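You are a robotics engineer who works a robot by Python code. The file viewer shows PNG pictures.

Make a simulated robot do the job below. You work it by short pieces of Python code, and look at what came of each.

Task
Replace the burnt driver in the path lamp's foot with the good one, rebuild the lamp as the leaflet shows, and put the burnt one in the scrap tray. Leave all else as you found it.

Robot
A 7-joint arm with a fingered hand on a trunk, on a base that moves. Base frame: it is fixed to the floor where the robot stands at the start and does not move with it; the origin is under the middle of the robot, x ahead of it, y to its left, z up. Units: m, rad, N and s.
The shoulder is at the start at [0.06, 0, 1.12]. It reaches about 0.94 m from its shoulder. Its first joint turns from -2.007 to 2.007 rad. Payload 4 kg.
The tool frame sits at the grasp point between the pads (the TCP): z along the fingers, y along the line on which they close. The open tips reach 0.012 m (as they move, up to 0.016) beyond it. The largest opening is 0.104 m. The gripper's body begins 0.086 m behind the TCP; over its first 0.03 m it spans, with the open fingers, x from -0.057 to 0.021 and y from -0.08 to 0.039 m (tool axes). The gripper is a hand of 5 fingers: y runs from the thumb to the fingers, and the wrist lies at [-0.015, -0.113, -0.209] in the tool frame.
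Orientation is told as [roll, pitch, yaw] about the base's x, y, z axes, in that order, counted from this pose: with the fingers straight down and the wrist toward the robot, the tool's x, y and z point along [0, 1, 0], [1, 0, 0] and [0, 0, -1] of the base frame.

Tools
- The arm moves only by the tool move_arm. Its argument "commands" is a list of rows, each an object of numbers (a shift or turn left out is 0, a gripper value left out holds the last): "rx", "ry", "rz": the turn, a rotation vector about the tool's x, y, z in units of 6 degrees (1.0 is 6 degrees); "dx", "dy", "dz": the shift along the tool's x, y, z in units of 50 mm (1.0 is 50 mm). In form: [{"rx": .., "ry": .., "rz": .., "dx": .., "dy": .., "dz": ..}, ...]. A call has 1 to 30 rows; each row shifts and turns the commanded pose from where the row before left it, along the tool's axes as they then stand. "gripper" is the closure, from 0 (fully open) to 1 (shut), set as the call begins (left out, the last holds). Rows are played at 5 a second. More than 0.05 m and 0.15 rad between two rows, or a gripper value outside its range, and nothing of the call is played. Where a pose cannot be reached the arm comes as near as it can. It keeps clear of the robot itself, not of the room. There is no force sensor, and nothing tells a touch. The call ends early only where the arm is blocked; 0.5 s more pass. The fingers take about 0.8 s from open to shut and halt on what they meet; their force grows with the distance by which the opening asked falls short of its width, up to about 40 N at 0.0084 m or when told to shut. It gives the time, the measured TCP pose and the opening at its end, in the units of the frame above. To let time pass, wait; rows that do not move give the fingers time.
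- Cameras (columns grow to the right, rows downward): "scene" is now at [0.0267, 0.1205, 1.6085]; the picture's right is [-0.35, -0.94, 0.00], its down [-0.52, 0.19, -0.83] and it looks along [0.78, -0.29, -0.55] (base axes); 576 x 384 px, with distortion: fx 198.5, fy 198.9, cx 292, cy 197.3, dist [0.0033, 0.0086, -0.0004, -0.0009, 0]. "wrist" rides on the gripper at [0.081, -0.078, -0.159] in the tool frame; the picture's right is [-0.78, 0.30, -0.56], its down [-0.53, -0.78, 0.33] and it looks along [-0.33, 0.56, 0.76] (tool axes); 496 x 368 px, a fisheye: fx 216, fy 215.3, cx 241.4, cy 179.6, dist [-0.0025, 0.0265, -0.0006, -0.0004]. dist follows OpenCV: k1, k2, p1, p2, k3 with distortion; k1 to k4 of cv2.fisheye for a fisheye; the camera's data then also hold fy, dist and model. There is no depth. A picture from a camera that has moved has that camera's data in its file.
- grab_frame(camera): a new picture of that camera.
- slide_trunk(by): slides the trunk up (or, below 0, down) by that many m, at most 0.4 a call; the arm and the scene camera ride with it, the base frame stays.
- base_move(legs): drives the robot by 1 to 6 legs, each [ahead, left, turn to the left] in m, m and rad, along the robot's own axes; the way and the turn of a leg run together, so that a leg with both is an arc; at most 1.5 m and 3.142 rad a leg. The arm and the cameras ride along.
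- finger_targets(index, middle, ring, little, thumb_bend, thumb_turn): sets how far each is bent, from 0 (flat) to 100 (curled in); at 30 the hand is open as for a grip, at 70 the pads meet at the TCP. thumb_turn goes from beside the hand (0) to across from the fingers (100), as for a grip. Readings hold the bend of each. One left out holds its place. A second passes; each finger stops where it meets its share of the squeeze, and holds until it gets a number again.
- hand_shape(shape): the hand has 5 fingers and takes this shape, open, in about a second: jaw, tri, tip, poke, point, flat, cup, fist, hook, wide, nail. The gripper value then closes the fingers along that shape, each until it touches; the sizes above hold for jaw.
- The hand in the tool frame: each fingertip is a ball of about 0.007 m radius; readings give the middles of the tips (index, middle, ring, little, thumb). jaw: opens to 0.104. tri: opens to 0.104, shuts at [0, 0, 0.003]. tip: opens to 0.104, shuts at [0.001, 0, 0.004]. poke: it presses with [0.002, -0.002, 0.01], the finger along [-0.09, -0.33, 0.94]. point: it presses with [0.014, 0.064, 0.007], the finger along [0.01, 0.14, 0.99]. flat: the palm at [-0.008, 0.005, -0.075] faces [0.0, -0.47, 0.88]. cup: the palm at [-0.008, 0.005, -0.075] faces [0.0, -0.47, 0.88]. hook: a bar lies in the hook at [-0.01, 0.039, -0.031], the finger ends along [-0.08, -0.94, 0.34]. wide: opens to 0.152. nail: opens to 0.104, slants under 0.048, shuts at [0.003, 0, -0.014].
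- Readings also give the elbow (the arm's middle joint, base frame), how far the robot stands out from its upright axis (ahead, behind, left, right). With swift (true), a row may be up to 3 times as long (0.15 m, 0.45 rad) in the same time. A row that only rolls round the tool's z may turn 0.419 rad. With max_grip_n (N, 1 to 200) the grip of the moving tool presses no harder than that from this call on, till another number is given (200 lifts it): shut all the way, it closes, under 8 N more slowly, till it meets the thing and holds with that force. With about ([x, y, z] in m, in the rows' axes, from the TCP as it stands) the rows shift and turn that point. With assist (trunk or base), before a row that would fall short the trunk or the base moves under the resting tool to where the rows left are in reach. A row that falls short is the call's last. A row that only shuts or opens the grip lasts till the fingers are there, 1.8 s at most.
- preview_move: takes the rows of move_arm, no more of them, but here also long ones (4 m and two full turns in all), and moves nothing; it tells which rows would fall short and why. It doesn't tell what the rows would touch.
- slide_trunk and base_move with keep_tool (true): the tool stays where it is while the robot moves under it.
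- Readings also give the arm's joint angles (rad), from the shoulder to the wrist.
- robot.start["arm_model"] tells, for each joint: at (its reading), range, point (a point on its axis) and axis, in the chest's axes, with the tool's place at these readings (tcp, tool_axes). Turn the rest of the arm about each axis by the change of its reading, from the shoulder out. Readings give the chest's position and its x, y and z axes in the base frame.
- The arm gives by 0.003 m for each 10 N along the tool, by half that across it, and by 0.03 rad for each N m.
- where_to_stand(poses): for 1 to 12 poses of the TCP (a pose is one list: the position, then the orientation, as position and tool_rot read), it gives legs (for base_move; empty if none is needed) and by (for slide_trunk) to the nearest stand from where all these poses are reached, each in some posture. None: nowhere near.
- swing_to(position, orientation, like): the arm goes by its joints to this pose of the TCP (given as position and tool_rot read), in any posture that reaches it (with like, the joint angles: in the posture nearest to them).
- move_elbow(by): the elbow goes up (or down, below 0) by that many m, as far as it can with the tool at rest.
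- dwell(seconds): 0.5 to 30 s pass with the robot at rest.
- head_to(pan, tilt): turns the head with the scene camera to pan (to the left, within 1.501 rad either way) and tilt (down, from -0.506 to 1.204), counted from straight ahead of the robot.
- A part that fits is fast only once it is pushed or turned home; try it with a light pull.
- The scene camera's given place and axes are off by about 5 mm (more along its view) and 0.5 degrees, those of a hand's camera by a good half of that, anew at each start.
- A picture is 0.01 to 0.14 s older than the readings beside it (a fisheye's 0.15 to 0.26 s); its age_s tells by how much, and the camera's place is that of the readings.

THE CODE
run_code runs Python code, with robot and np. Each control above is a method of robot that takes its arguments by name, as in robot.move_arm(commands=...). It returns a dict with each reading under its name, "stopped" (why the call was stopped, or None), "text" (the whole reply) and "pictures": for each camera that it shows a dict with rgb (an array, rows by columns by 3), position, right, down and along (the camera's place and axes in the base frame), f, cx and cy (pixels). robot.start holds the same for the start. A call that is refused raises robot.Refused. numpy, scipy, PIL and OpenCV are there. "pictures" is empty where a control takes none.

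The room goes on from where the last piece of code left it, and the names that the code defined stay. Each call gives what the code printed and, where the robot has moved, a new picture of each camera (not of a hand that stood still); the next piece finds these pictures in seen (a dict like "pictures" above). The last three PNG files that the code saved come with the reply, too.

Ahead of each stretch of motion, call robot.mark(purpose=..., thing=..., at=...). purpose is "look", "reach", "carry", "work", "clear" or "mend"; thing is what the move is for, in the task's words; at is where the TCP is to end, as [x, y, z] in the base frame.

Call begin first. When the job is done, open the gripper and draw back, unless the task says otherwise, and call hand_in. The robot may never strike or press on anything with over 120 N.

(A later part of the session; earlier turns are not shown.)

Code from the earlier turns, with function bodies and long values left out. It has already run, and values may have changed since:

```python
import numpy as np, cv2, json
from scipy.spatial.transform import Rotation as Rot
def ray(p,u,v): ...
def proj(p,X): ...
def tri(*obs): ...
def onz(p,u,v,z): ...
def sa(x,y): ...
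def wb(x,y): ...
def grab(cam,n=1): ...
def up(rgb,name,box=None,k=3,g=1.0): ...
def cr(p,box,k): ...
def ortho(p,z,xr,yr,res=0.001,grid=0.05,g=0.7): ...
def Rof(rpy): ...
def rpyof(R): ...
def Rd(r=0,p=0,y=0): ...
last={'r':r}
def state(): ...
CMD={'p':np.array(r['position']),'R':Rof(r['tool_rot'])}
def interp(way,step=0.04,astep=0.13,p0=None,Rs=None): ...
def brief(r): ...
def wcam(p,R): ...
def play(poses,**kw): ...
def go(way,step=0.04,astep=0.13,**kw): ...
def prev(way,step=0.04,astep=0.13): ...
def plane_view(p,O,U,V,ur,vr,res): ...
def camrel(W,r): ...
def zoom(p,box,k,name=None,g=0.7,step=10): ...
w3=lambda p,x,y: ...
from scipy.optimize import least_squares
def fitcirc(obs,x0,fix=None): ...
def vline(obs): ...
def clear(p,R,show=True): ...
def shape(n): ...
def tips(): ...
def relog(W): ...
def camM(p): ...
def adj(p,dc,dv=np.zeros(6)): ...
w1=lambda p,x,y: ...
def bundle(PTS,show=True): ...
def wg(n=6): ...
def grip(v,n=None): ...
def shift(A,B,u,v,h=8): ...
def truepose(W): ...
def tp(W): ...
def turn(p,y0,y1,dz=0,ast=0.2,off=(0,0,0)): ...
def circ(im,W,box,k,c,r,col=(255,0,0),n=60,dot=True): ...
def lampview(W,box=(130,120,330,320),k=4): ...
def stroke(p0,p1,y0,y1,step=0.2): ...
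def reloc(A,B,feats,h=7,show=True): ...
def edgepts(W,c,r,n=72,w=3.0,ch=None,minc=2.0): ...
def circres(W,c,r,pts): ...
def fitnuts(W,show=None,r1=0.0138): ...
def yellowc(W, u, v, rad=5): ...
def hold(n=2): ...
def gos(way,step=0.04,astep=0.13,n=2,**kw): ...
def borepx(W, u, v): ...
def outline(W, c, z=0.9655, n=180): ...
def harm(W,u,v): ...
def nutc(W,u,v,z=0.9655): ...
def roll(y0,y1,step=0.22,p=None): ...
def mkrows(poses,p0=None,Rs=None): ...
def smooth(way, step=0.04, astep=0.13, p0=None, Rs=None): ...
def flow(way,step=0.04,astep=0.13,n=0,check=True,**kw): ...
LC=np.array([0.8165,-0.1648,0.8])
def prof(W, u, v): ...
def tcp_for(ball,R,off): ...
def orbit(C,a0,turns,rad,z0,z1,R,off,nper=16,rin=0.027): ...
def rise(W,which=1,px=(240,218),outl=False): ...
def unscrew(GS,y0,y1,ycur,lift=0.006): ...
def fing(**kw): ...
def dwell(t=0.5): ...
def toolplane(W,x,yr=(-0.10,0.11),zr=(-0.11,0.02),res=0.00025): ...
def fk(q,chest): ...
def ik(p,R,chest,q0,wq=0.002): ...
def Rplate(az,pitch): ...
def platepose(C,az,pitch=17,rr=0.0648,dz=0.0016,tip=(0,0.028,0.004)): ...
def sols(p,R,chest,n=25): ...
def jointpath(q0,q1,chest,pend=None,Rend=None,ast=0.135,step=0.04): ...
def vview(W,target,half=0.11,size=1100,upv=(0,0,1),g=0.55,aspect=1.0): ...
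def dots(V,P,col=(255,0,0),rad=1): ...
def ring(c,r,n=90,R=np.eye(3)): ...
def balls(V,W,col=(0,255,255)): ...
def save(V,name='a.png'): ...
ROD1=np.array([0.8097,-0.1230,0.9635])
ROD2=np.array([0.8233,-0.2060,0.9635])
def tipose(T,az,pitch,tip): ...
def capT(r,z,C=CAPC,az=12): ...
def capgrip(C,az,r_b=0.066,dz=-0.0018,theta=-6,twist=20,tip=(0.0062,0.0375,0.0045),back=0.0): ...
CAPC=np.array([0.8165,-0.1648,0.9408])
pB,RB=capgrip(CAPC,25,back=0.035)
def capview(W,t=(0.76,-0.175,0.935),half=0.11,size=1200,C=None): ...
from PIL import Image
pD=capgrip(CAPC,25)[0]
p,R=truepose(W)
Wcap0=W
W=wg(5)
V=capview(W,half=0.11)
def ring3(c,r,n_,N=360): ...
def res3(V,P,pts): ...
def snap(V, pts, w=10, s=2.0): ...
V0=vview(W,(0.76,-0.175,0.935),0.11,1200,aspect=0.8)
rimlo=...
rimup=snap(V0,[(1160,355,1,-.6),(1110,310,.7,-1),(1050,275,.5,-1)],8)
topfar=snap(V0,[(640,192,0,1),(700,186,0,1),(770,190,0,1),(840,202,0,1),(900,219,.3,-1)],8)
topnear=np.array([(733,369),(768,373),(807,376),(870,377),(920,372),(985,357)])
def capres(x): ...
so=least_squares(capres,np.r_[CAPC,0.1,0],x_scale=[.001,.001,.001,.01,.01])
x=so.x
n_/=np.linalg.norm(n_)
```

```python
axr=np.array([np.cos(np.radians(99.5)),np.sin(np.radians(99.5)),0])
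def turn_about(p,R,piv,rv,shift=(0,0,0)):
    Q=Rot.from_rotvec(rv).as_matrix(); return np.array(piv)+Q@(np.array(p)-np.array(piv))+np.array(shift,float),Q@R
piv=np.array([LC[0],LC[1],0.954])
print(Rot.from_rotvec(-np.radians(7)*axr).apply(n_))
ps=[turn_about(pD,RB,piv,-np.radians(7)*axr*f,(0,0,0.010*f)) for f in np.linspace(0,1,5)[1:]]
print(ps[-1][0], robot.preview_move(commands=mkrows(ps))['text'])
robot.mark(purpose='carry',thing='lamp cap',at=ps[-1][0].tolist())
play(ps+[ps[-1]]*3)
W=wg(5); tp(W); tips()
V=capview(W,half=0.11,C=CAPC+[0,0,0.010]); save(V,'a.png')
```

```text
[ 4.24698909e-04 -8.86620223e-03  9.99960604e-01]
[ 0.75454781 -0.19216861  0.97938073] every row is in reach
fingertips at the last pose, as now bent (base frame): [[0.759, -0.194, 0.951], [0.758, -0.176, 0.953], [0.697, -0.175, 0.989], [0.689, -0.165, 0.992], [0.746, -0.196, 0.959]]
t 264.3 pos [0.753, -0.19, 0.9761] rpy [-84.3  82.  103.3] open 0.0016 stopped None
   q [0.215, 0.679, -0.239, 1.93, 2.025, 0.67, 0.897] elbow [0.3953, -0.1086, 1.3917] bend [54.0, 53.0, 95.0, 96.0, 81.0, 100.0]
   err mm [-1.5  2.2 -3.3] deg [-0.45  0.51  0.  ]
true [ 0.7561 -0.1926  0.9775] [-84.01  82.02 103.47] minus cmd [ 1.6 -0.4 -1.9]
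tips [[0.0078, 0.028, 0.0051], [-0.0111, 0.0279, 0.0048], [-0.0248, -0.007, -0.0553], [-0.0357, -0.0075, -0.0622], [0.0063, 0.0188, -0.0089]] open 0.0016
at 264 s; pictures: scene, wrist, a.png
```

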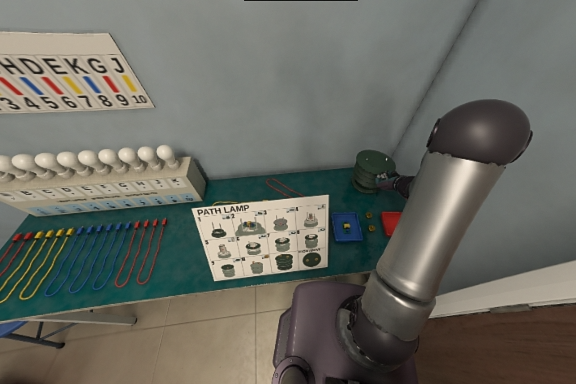

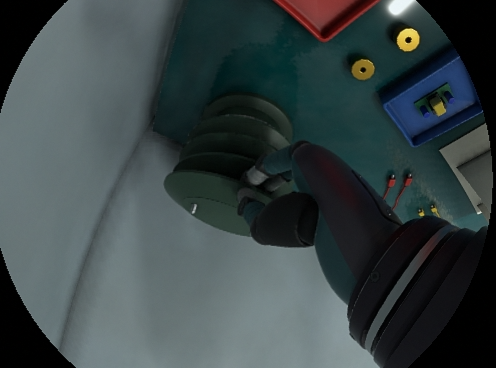

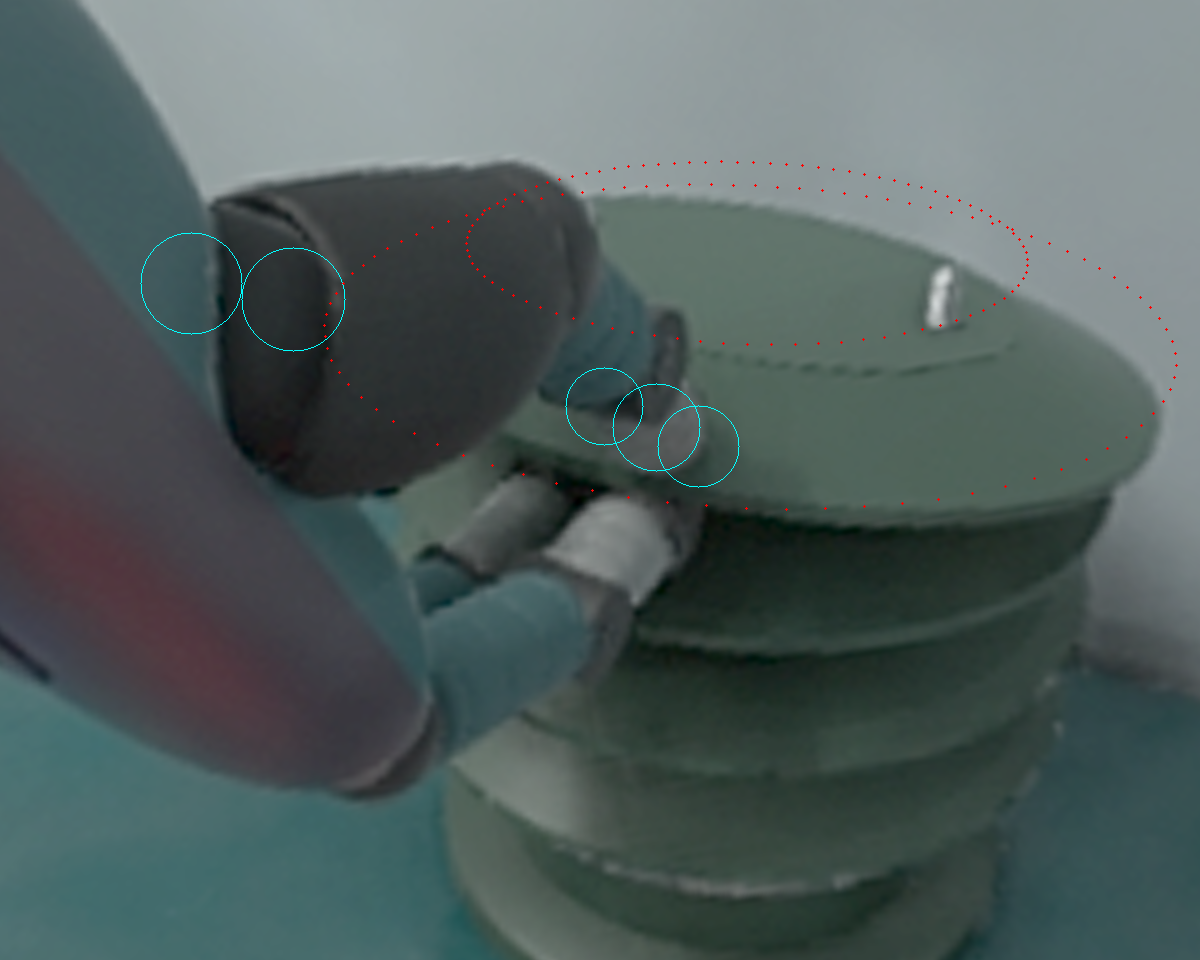

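```python
Wcap1=W
def lampov(V):
    for r_,z_ in [(0.08,0.9185),(0.08,0.8905),(0.08,0.863),(0.0725,0.811)]: dots(V,ring([LC[0],LC[1],z_],r_,120),(255,255,0))
    dots(V,[[Rr[0],Rr[1],z] for z in (0.955,0.96,0.965) for Rr in (ROD1,ROD2)],(0,0,255),2)
Va=vview(Wcap0,(0.79,-0.175,0.90),0.125,900,aspect=1.1); lampov(Va)
Vb=vview(W,(0.79,-0.175,0.90),0.125,900,aspect=1.1); lampov(Vb); save([Va,Vb],'b.png')
V0=vview(W,(0.76,-0.175,0.935),0.11,1200,aspect=0.8)
rimlo=snap(V0,[(720,505,0,1),(790,517,0,1),(860,525,0,1),(940,527,0,1),(1020,520,0,1),(1090,500,.4,1),(1140,468,1,1),(1161,418,1,0),(540,460,-.4,1),(590,478,-.4,1)],8)
rimup=snap(V0,[(1140,370,1,-.8),(1090,330,.7,-1),(1030,293,.5,-1)],8)
topfar=snap(V0,[(620,197,0,1),(700,199,0,1),(770,207,0,1),(840,222,0,1),(900,242,.3,-1)],8)
topnear=np.array([(712,352),(765,362),(810,368),(865,371),(920,367),(985,357)])
def capres(x,wt=500):
    n_=np.array([x[3],x[4],1]); n_=n_/np.linalg.norm(n_); c=x[:3]
    return np.r_[res3(V0,ring3(c,0.086,n_),rimlo),res3(V0,ring3(c+0.002*n_,0.086,n_),rimup),res3(V0,ring3(c+0.0142*n_,0.0565,n_),np.vstack([topfar,topnear])),(c[:2]+0.0142*n_[:2]-LC[:2])*wt]
so=least_squares(capres,np.r_[CAPC,0.1,0],x_scale=[.001,.001,.001,.01,.01]); x=so.x
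print(x.round(4),so.fun.round(1)); n_=np.array([x[3],x[4],1]); n_/=np.linalg.norm(n_); print('tilt',np.degrees(np.arccos(n_[2])),'az',np.degrees(np.arctan2(n_[1],n_[0])))
dots(V0,ring3(x[:3],0.086,n_,120)); dots(V0,ring3(x[:3]+0.0142*n_,0.0565,n_,90)); save(V0,'a.png')
```

```text
[ 0.8186 -0.1647  0.9432  0.1106 -0.0504] [-0.1 -0.7  0.5  0.6 -1.2  0.1  2.4 -1.8 -0.7  1.  -0.1 -0.1  0.2  0.1
 -0.3 -1.6  0.7  1.8  1.7  0.1 -1.2 -1.6  0.7 -0.8  1.8 -0.3]
tilt 6.930635867086998 az -24.5166589956251
at 264 s; pictures: b.png, a.png
```

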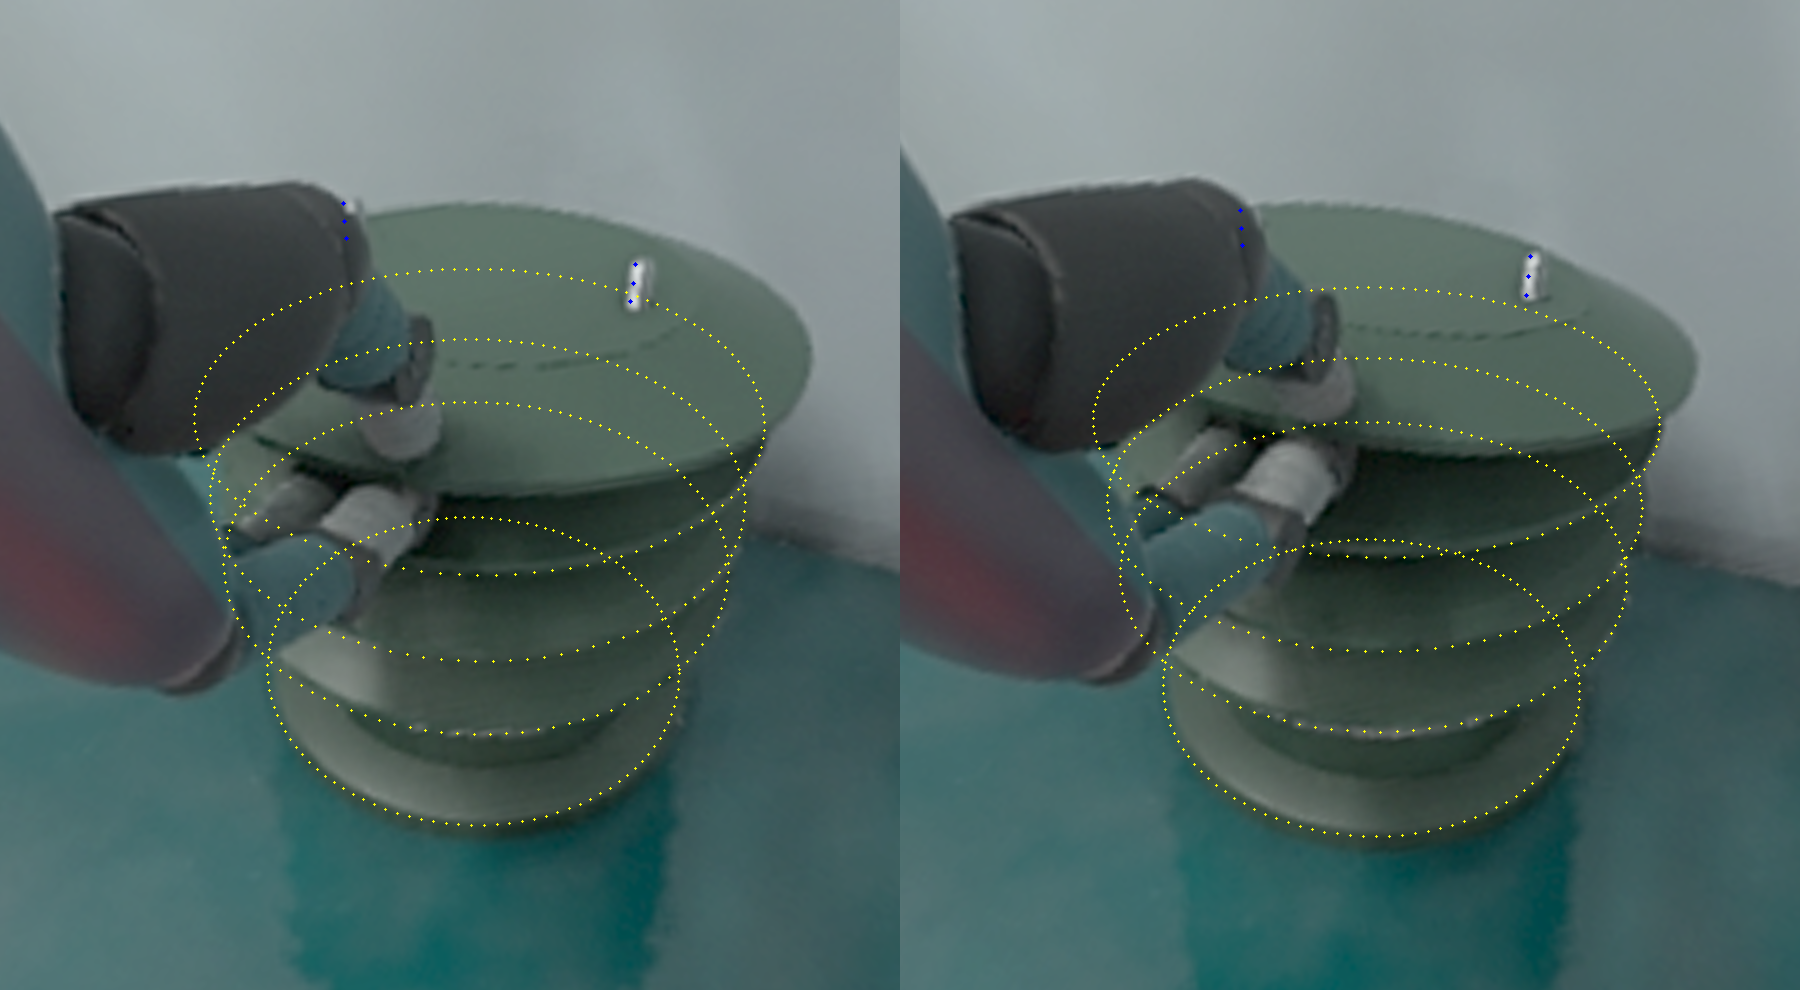

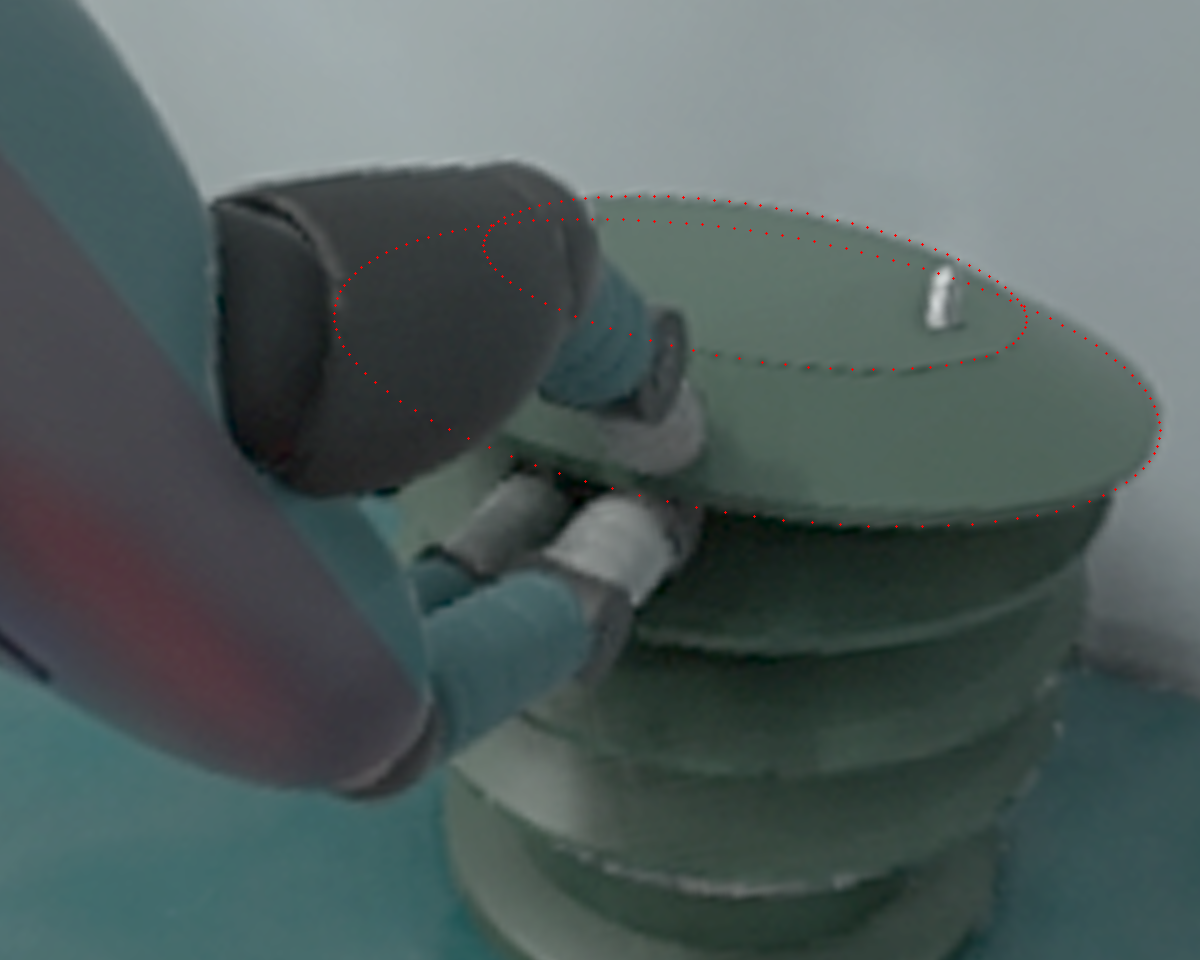

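```python
q=CMD['p']+np.array([-0.0012,0,0])
robot.mark(purpose='mend',thing='lamp cap',at=q.tolist())
gos([(q,None)],n=0,max_grip_n=200)
fing(index=66,middle=53)
W=wg(5); tp(W)
def autocap(W,x0,show='a.png',it=3,target=None,half=0.11,mask=None):
    # fit of the cap's pose to edges near the model's outline
    x=np.array(x0,float); V=vview(W,x[:3]+np.array([-0.04,-0.01,0]) if target is None else target,half,1200,aspect=0.8)
    return V
V=capview(W,half=0.11,C=CAPC+[0,0,0.010]); save(V,'a.png')
```

```text
t 264.6 pos [0.753, -0.19, 0.9761] rpy [-84.4  82.1 103.1] open 0.0017 stopped None
   q [0.215, 0.679, -0.239, 1.93, 2.025, 0.67, 0.897] elbow [0.3953, -0.1086, 1.3917] bend [54.0, 53.0, 95.0, 96.0, 81.0, 100.0]
   err mm [-0.3  2.2 -3.3] deg [-0.5   0.48 -0.06]
bend [51.0, 52.0, 95.0, 96.0, 76.0, 100.0] open 0.0021 
  tips [[0.0066, 0.03, 0.0051], [-0.0109, 0.0298, 0.0048], [-0.0248, -0.007, -0.0553], [-0.0357, -0.0075, -0.0622], [0.0062, 0.0195, -0.008]] 
  span [0.0168 0.0237 0.0625 0.0736]
true [ 0.7529 -0.1931  0.98  ] [-86.45  81.74 101.1 ] minus cmd [-0.5 -0.9  0.6]
at 266 s; pictures: scene, wrist, a.png
```

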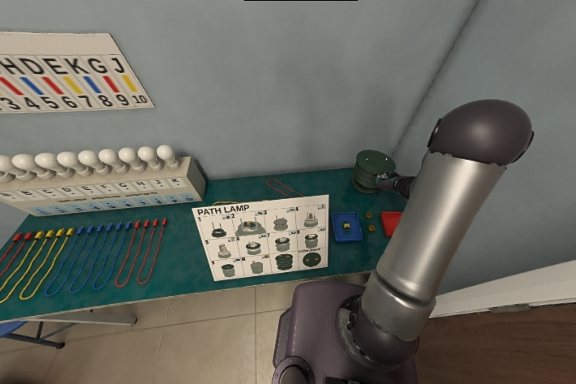

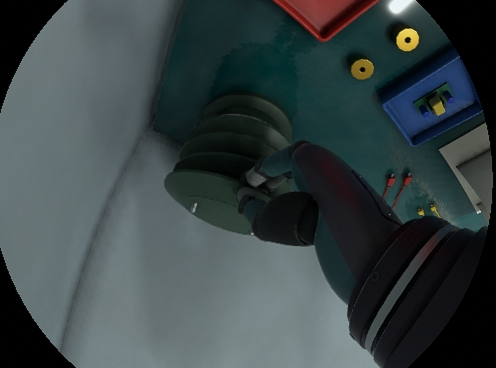

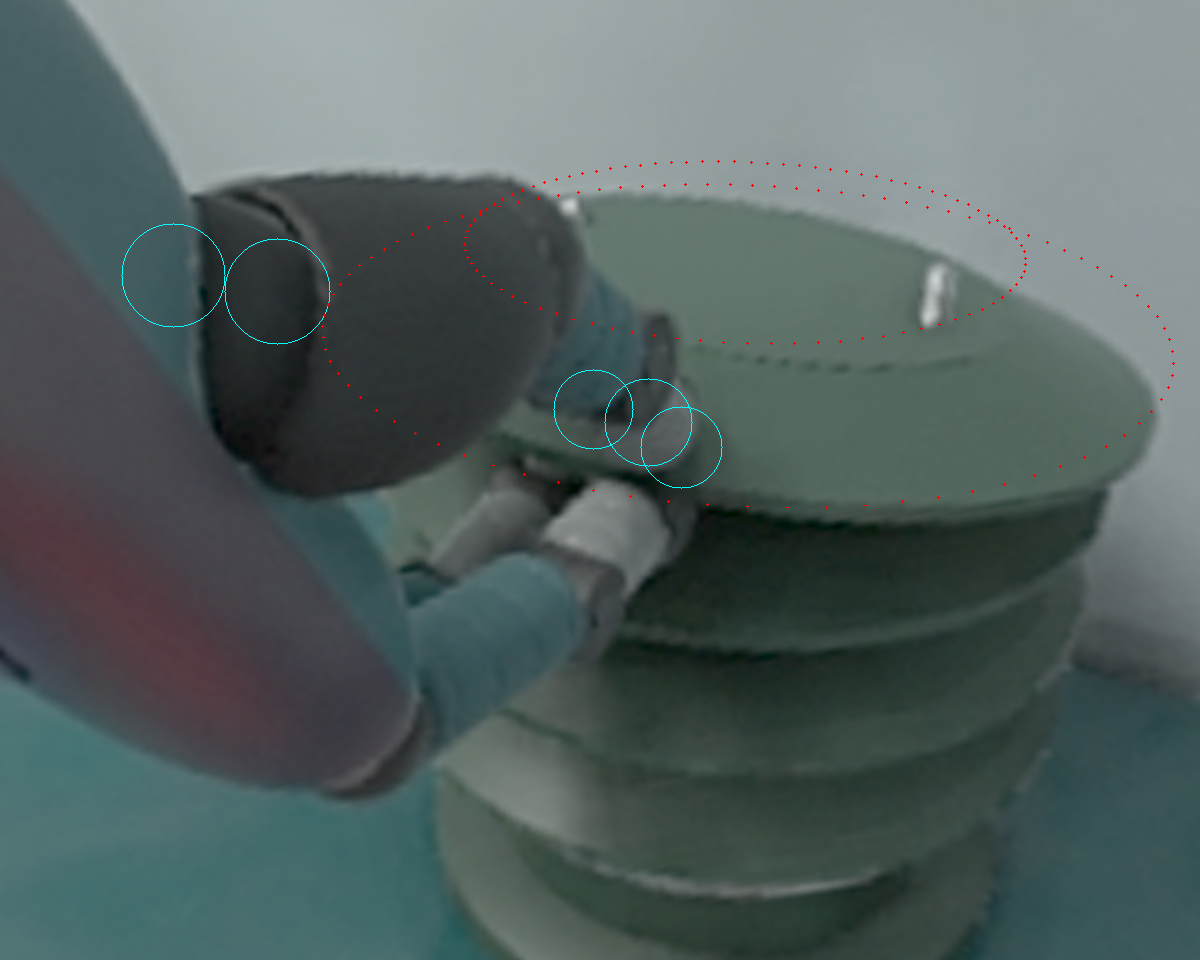

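```python
def Rn(n_): return Rot.align_vectors([np.array(n_,float)/np.linalg.norm(n_)],[[0,0,1]])[0].as_matrix()
def autocap(W,x0,umin=255*0+238,show='a.png',half=0.11,w0=9):
    x=np.array(x0,float); V=vview(W,x[:3]+np.array([-0.04,-0.01,0]),half,1200,aspect=0.8); o=V['position']
    for w in (w0,6,4):
        n_=np.array([x[3],x[4],1]); n_/=np.linalg.norm(n_); c=x[:3]
        rings=[(0.086,0.0),(0.086,0.002),(0.0565,0.0142)]
        UV=[proj(V,ring3(c+h*n_,r,n_,120)) for r,h in rings]
        hull=cv2.convexHull(np.vstack(UV).astype(np.float32))
        obs=[]
        for k,(r,h) in enumerate(rings):
            P=ring3(c+h*n_,r,n_,120); uv=UV[k]; raw=proj(W,P); t=np.roll(uv,-1,0)-np.roll(uv,1,0)
            ok=[i for i in range(120) if abs(cv2.pointPolygonTest(hull,(float(uv[i,0]),float(uv[i,1])),True))<0.7 and (raw[i,0]<umin-4 or (raw[i,1]>232 and raw[i,0]<246))]
            if ok: obs.append((r,h,snap(V,[(uv[i,0],uv[i,1],t[i,1],-t[i,0]) for i in ok],w)))
        # dark seam at the near edge of the flat top
        P=ring3(c+0.0142*n_,0.0565,n_,120); uv=UV[2]; raw=proj(W,P); g=cv2.GaussianBlur(V['rgb'].astype(np.float32).mean(2),(0,0),2); g=g-cv2.GaussianBlur(g,(0,0),8); pts=[]
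        for i in range(120):
            if raw[i,0]<umin-4 and (P[i]-c)@(o-c)>0.3*0.0565*np.linalg.norm(o-c) and 0<uv[i,0]<1199 and w<uv[i,1]<950-w:
                u,v=int(uv[i,0]),int(uv[i,1]); col=g[v-w:v+w+1,u]
                if col.min()<-2.0: pts.append((u,v-w+col.argmin()))
        if pts: obs.append((0.0565,0.0142,np.array(pts)))
        def f(x):
            n_=np.array([x[3],x[4],1]); n_/=np.linalg.norm(n_)
            return np.concatenate([res3(V,ring3(x[:3]+h*n_,r,n_),p) for r,h,p in obs])
        so=least_squares(f,x,x_scale=[.001,.001,.001,.01,.01],loss='cauchy',f_scale=1.5); x=so.x
    n_=np.array([x[3],x[4],1]); n_/=np.linalg.norm(n_)
    top=x[:3]+0.0142*n_
    print('cap',x.round(4),'top',top.round(4),'tilt %.1f az %.0f'%(np.degrees(np.arccos(n_[2])),np.degrees(np.arctan2(n_[1],n_[0]))),'inl',(abs(so.fun)<2).sum(),'/',len(so.fun))
    for nm,Rr in (('rod1',ROD1),('rod2',ROD2)): print('  top z at',nm,round(top[2]-(n_[:2]@(np.array(Rr[:2])-top[:2]))/n_[2],4),end='')
    print()
    if show:
        dots(V,ring3(x[:3],0.086,n_,120)); dots(V,ring3(top,0.0565,n_,90)); dots(V,[[Rr[0],Rr[1],z] for z in (0.955,0.96,0.965) for Rr in (ROD1,ROD2)],(0,0,255),2)
        for r,h,p in obs:
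            for u,v in p: cv2.circle(V['rgb'],(int(u),int(v)),1,(255,255,0),-1)
        save(V,show)
    return x
xa=autocap(Wcap1,x,show=None); xb=autocap(W,x)
V=vview(W,(0.755,-0.19,0.95),0.05,1200,aspect=0.8); save(V,'b.png')
```

```text
cap [ 0.8198 -0.1641  0.9423  0.1088 -0.0522] top [ 0.8214 -0.1648  0.9564] tilt 6.9 az -26 inl 82 / 100
  top z at rod1 0.9599  top z at rod2 0.9541
cap [ 0.8222 -0.1629  0.9417  0.1059 -0.0546] top [ 0.8237 -0.1637  0.9558] tilt 6.8 az -27 inl 76 / 98
  top z at rod1 0.9595  top z at rod2 0.9535
at 266 s; pictures: a.png, b.png
```

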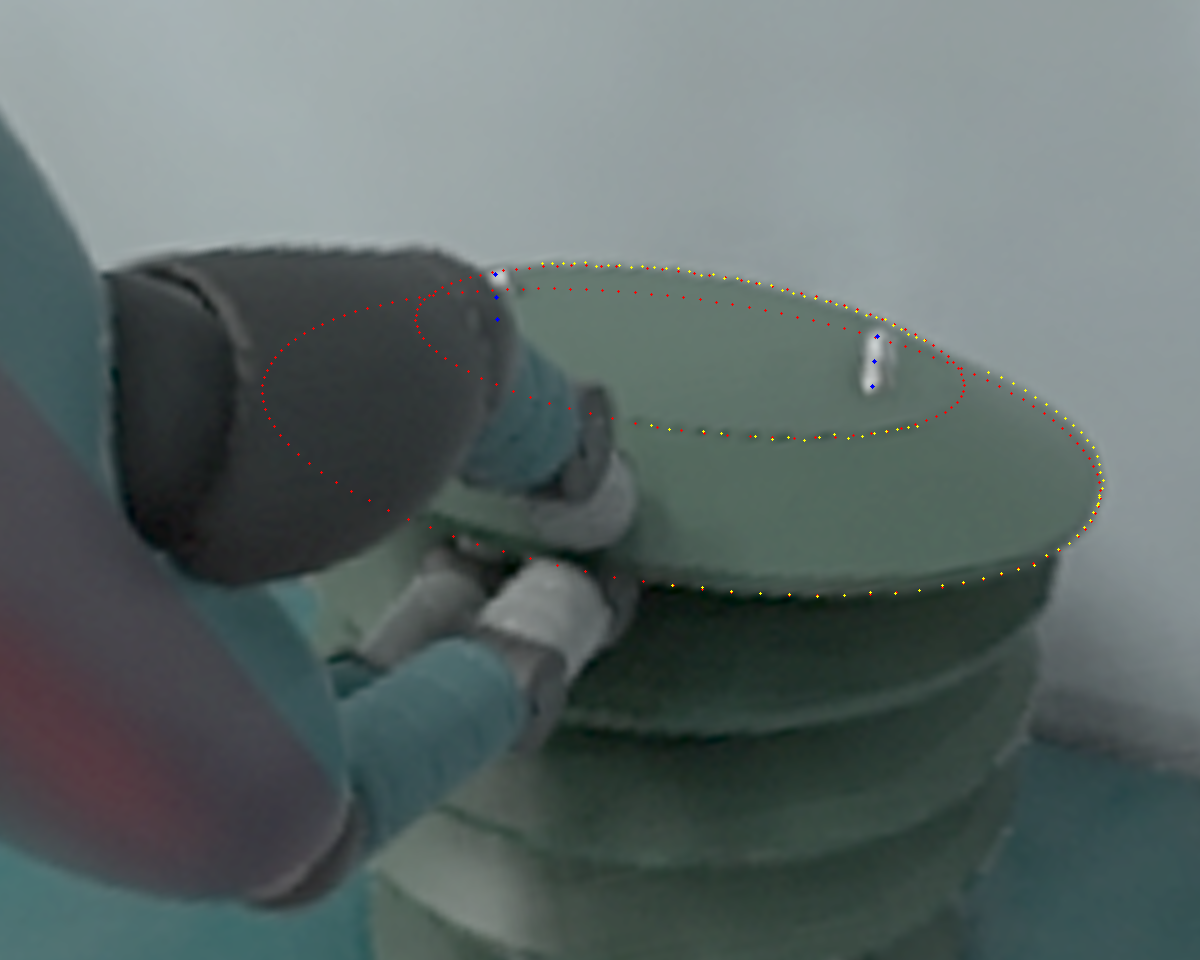

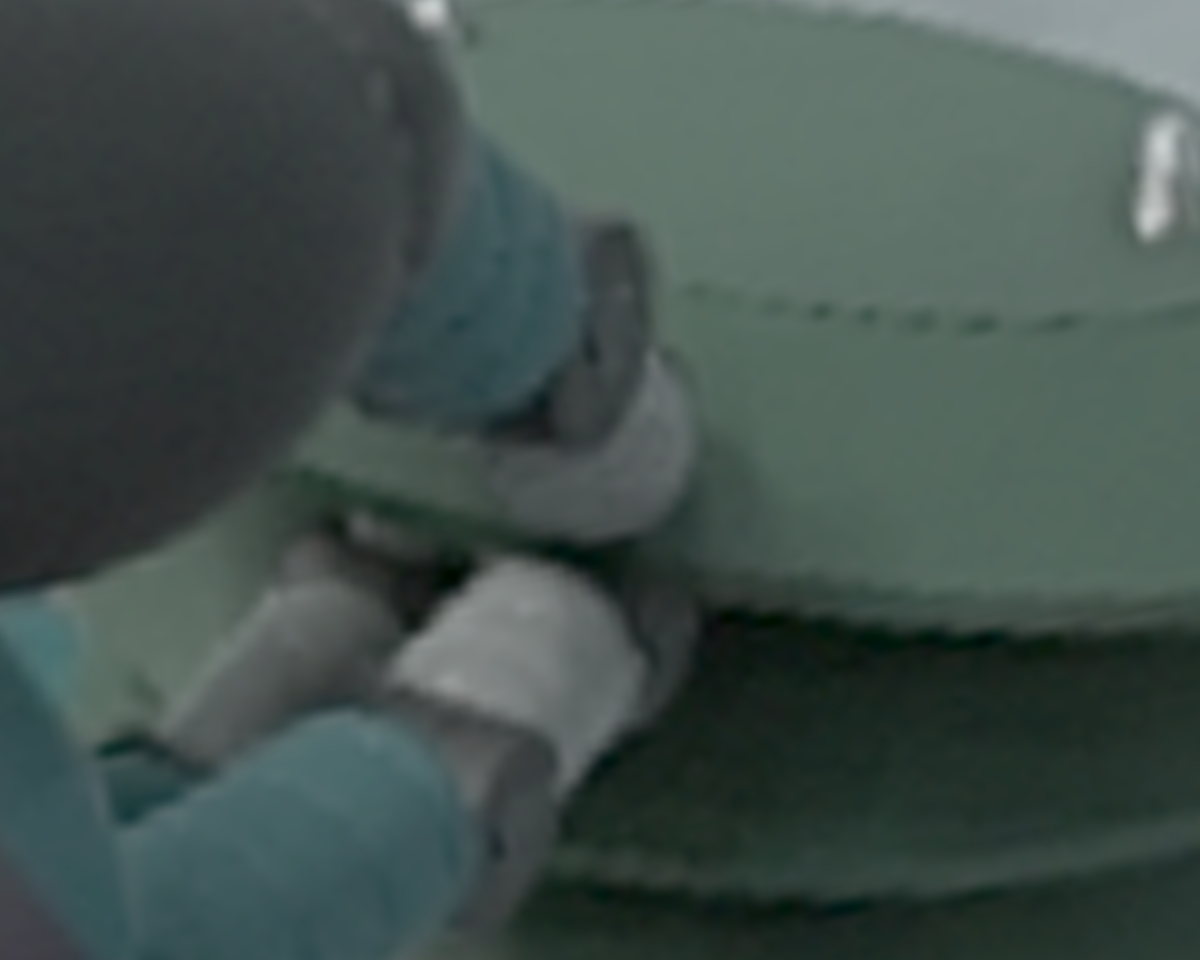

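```python
def capmove(xc,pitch_extra=0,dzG=0,roll_extra=0,nrow=5,shift=(0,0),frac=1.0):
    n_=np.array([xc[3],xc[4],1]); n_/=np.linalg.norm(n_); top=np.array([LC[0],LC[1],xc[2]+0.0142])
    rv=np.cross(n_,[0,0,1]); rv=rv/np.linalg.norm(rv)*np.arccos(n_[2])*frac
    h=np.array([np.cos(np.radians(25)),np.sin(np.radians(25)),0]); lf=np.array([-h[1],h[0],0])
    rv=rv-np.radians(pitch_extra)*lf+np.radians(roll_extra)*h
    p,R=CMD['p'],CMD['R']; g=np.array([0.0065,0.026,-0.002]); G=p+R@g
    p1,R1=turn_about(p,R,top,rv); dz=G[2]+dzG-(p1+R1@g)[2]
    print('G',G.round(4),'centre would rise',round(dz,4))
    return [turn_about(p,R,top,rv*f,(shift[0]*f,shift[1]*f,dz*f)) for f in np.linspace(0,1,nrow+1)[1:]]
ps=capmove(xb,pitch_extra=3,dzG=-0.004)
print(robot.preview_move(commands=mkrows(ps))['text'])
robot.mark(purpose='mend',thing='lamp cap',at=ps[-1][0].tolist())
play(ps+[ps[-1]]*3)
W=wg(5); tp(W); tips()
V=capview(W,half=0.11,C=CAPC+[0,0,0.005]); save(V,'b.png')
```

```text
G [ 0.7516 -0.1951  0.9527] centre would rise 0.0049
every row is in reach
fingertips at the last pose, as now bent (base frame): [[0.762, -0.194, 0.945], [0.758, -0.176, 0.947], [0.692, -0.174, 0.976], [0.684, -0.165, 0.977], [0.747, -0.196, 0.953]]
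t 267.8 pos [0.7494, -0.1904, 0.9733] rpy [-146.8   80.9   41.1] open 0.0022 stopped None
   q [0.208, 0.752, -0.253, 1.984, 2.302, 0.848, 0.595] elbow [0.4158, -0.1113, 1.3756] bend [51.0, 53.0, 95.0, 96.0, 75.0, 100.0]
   err mm [-1.   1.2 -1.9] deg [-0.34  0.56 -0.29]
true [ 0.7512 -0.1914  0.9739] [-146.89   80.94   40.85] minus cmd [ 0.8  0.2 -1.3]
tips [[0.0074, 0.0285, 0.0061], [-0.0108, 0.0291, 0.0029], [-0.0248, -0.007, -0.0553], [-0.0357, -0.0075, -0.0622], [0.0063, 0.0189, -0.0077]] open 0.0022
at 268 s; pictures: scene, wrist, b.png
```

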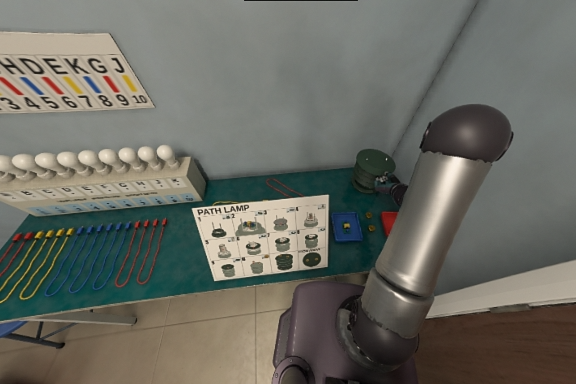

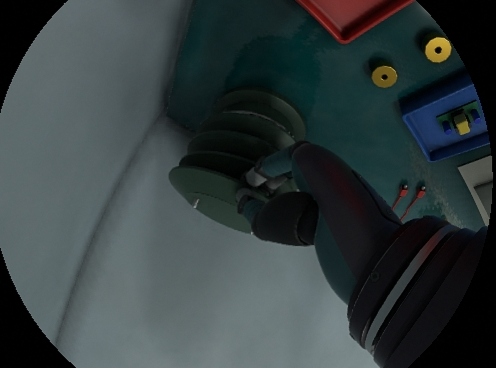

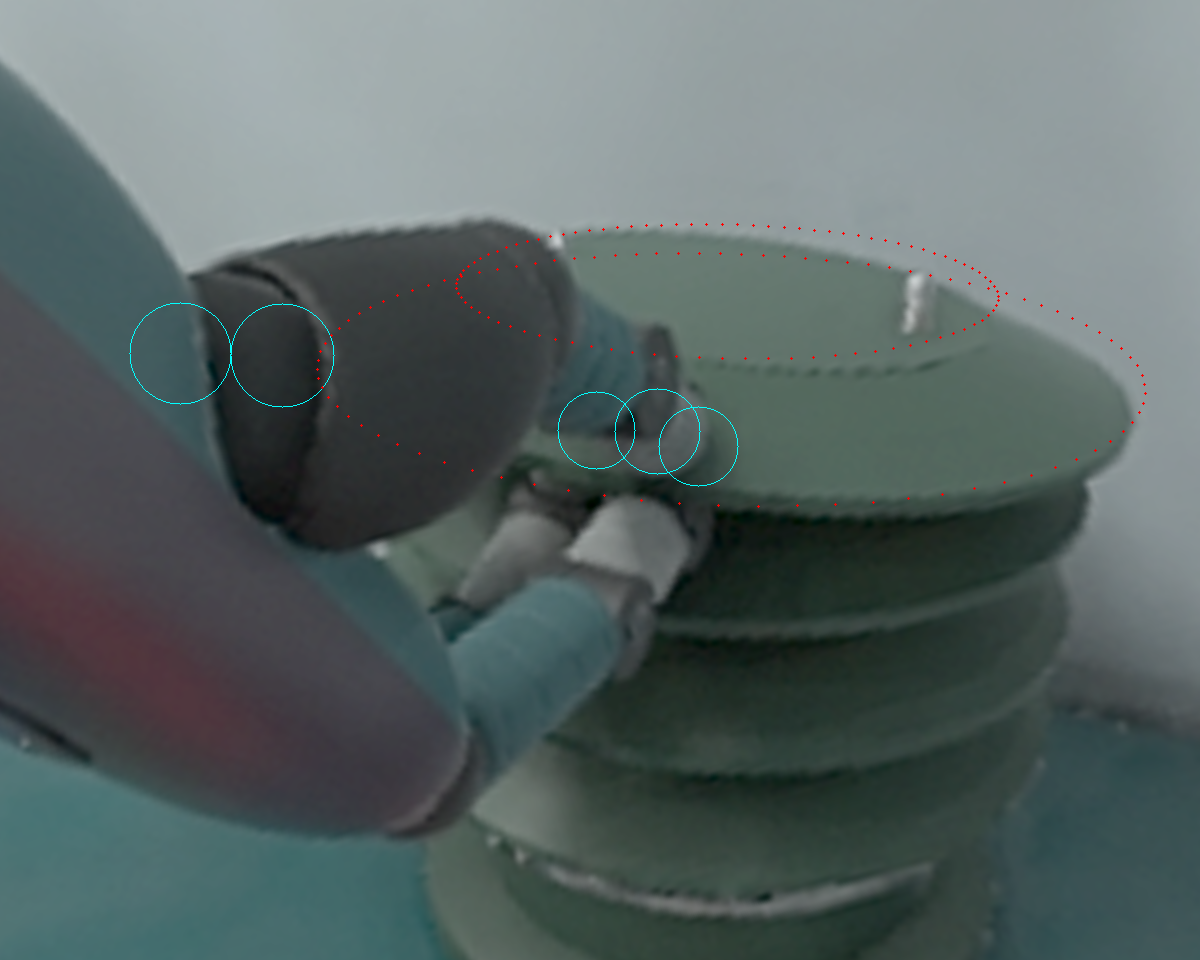

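```python
Wcap3=W
xc=autocap(W,[0.819,-0.1645,0.9415,0.05,-0.03])
V=vview(W,(0.755,-0.19,0.94),0.05,1200,aspect=0.8); save(V,'b.png')
p,R=truepose(W); print(R.round(3))
```

```text
cap [ 0.8225 -0.1623  0.9418  0.0458 -0.0625] top [ 0.8231 -0.1631  0.9559] tilt 4.4 az -54 inl 75 / 94
  top z at rod1 0.959  top z at rod2 0.9532
[[ 0.14   0.119  0.983]
 [-0.986  0.103  0.128]
 [-0.086 -0.987  0.132]]
at 268 s; pictures: a.png, b.png
```

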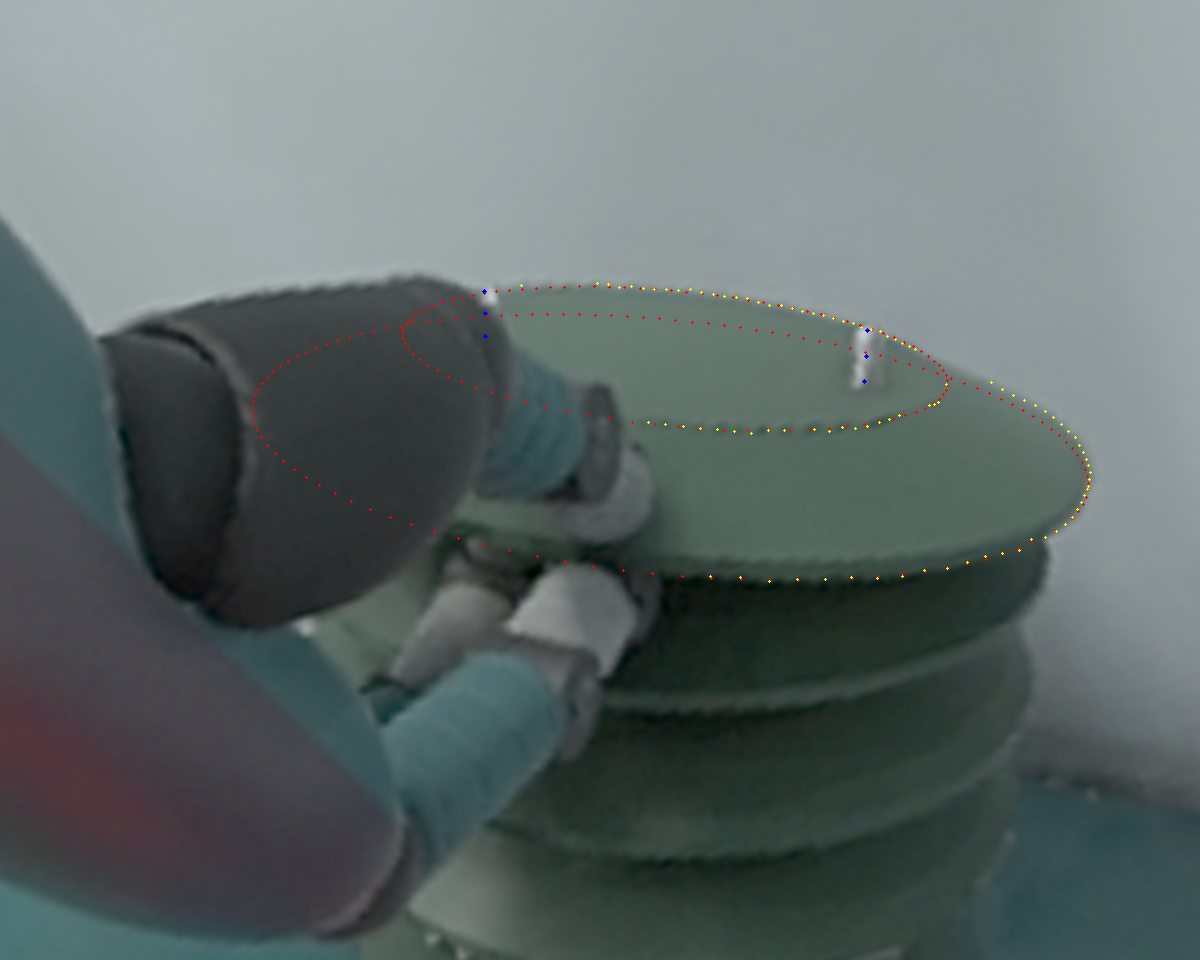

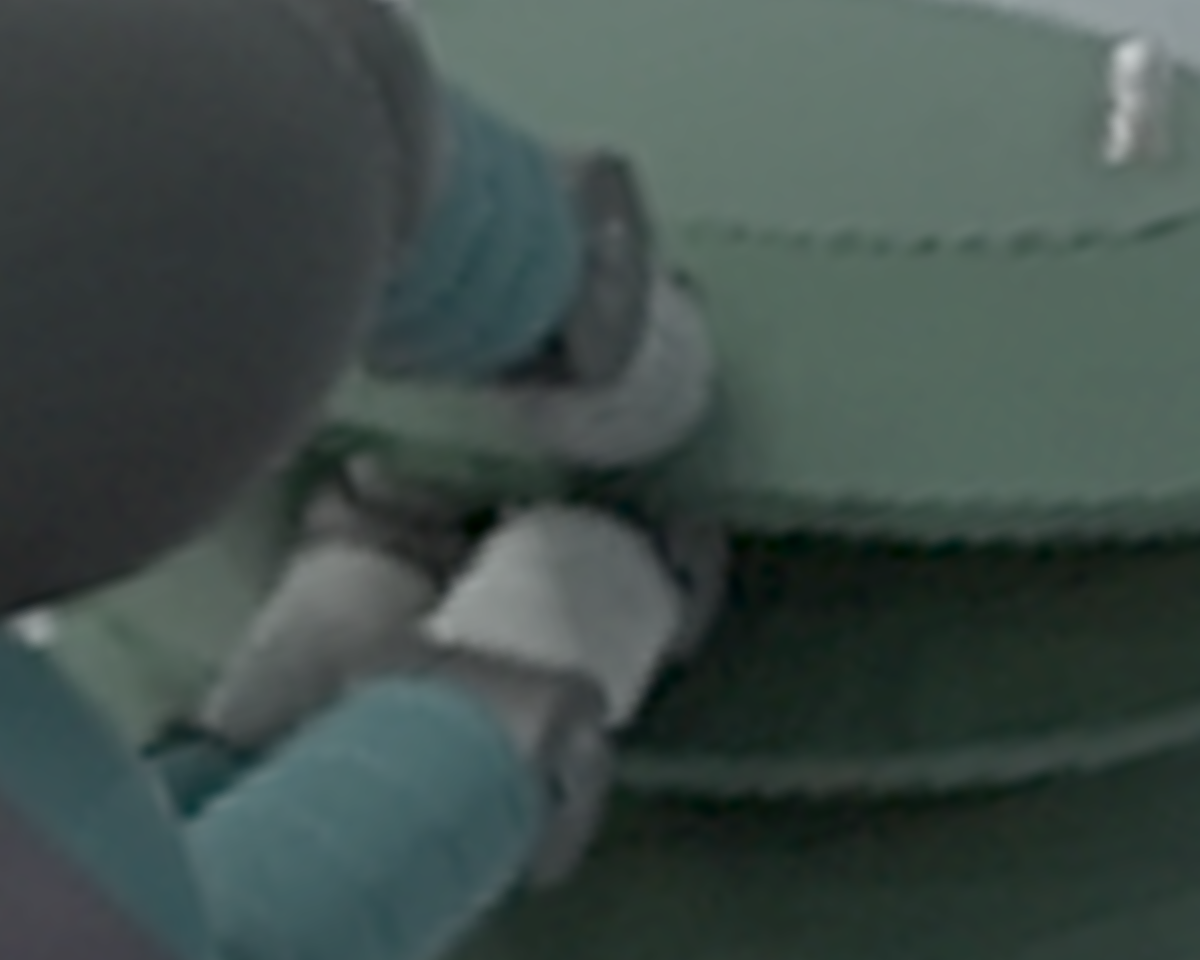

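```python
q=CMD['p']-0.0032*np.array([np.cos(np.radians(12)),np.sin(np.radians(12)),0])
robot.mark(purpose='mend',thing='lamp cap',at=q.tolist())
gos([(q,None)],step=0.001,n=4)
W=wg(5); tp(W); tips()
xd=autocap(W,xc)
```

```text
t 269.5 pos [0.7478, -0.1906, 0.974] rpy [-148.3   80.6   39.6] open 0.0021 stopped None
   q [0.208, 0.752, -0.255, 1.991, 2.311, 0.86, 0.583] elbow [0.4146, -0.11, 1.3749] bend [51.0, 54.0, 95.0, 96.0, 75.0, 100.0]
   err mm [ 0.5  1.6 -1.2] deg [-0.33  0.19 -0.37]
true [ 0.7485 -0.1916  0.9761] [-148.15   80.58   39.7 ] minus cmd [1.2 0.6 0.9]
tips [[0.0074, 0.0285, 0.0061], [-0.0108, 0.0291, 0.0029], [-0.0248, -0.007, -0.0553], [-0.0357, -0.0075, -0.0622], [0.0061, 0.0176, -0.0068]] open 0.0021
cap [ 0.8224 -0.1623  0.9435  0.0537 -0.0694] top [ 0.8232 -0.1633  0.9577] tilt 5.0 az -52 inl 73 / 92
  top z at rod1 0.9612  top z at rod2 0.9547
at 270 s; pictures: scene, wrist, a.png
```

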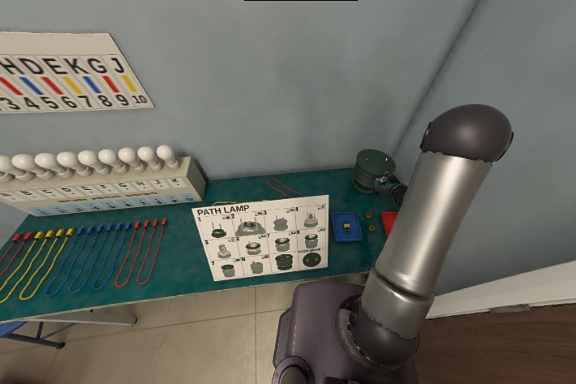

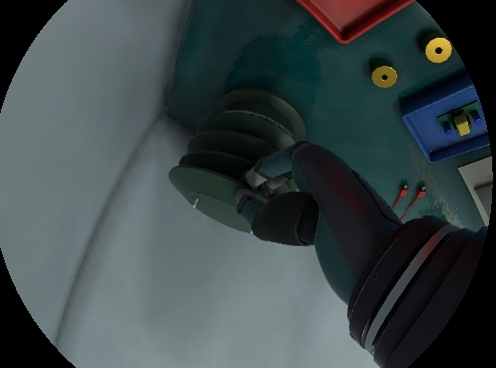

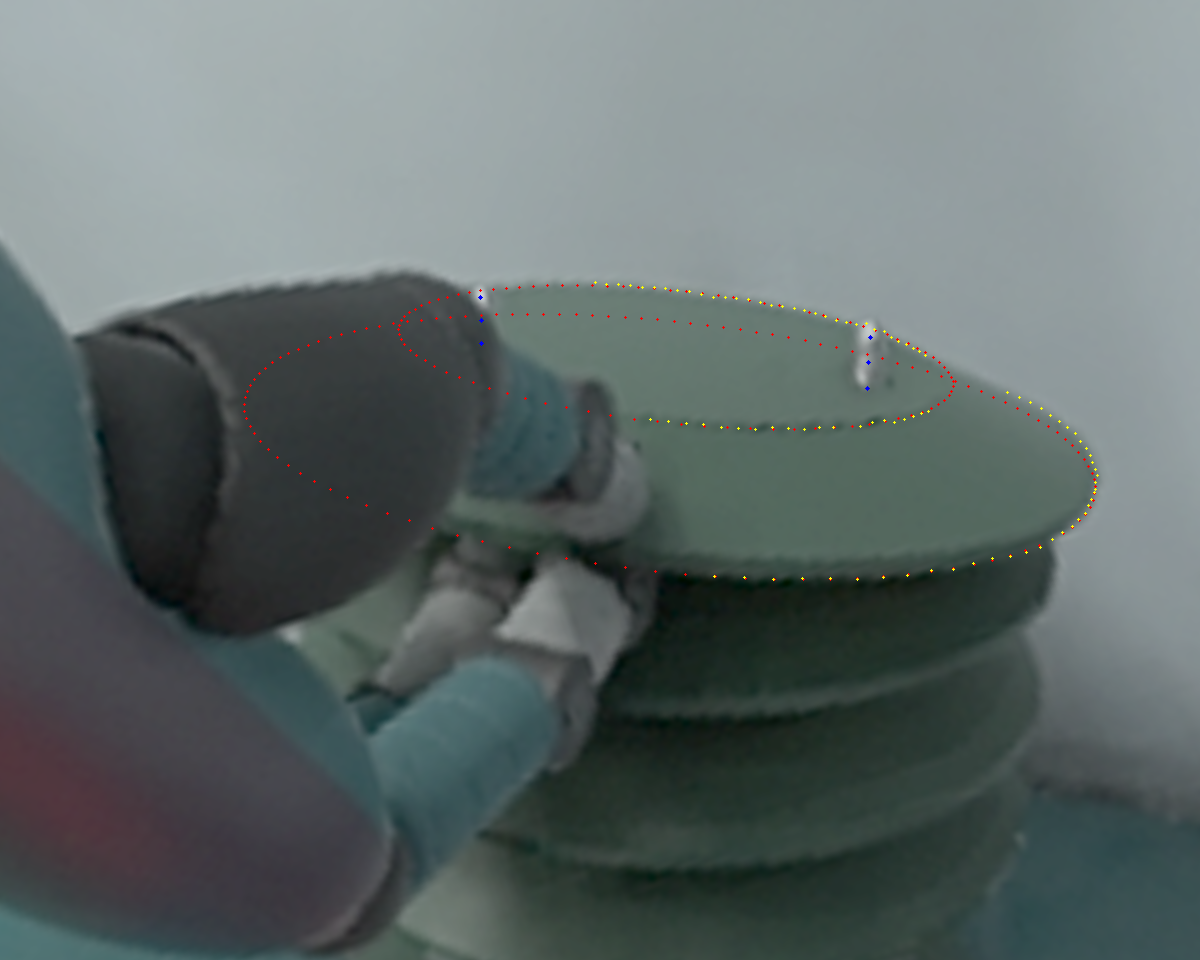

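```python
W=wg(16); Wcap4=W
ims=[]
for Wx in (Wcap0,Wcap1,Wcap3,Wcap4):
    V=vview(Wx,(ROD2[0],ROD2[1],0.957),0.016,420,aspect=1.0,g=1.0); im=V['rgb'].astype(float); im=np.clip((im-15)*3.2,0,255).astype(np.uint8); ims.append(im)
ims2=[]
for Wx in (Wcap0,Wcap1,Wcap3,Wcap4):
    V=vview(Wx,(ROD1[0],ROD1[1],0.957),0.016,420,aspect=1.0,g=1.0); im=V['rgb'].astype(float); im=np.clip((im-15)*3.2,0,255).astype(np.uint8); ims2.append(im)
Image.fromarray(np.vstack([np.hstack(ims),np.hstack(ims2)])).save('a.png')
A=np.hstack([up(Wx['rgb'][80:260,150:330],5) if False else cv2.resize((255*(Wx['rgb'][80:260,150:330]/255.)**0.55).astype(np.uint8),None,fx=5,fy=5,interpolation=cv2.INTER_CUBIC) for Wx in (Wcap3,Wcap4)])
Image.fromarray(A).save('b.png')
S=grab('scene',12); Image.fromarray(cv2.resize((255*(S['rgb'][135:215,335:425]/255.)**0.6).astype(np.uint8),None,fx=12,fy=12,interpolation=cv2.INTER_CUBIC)).save('s.png')
```

```text
at 270 s; pictures: a.png, b.png, s.png
```

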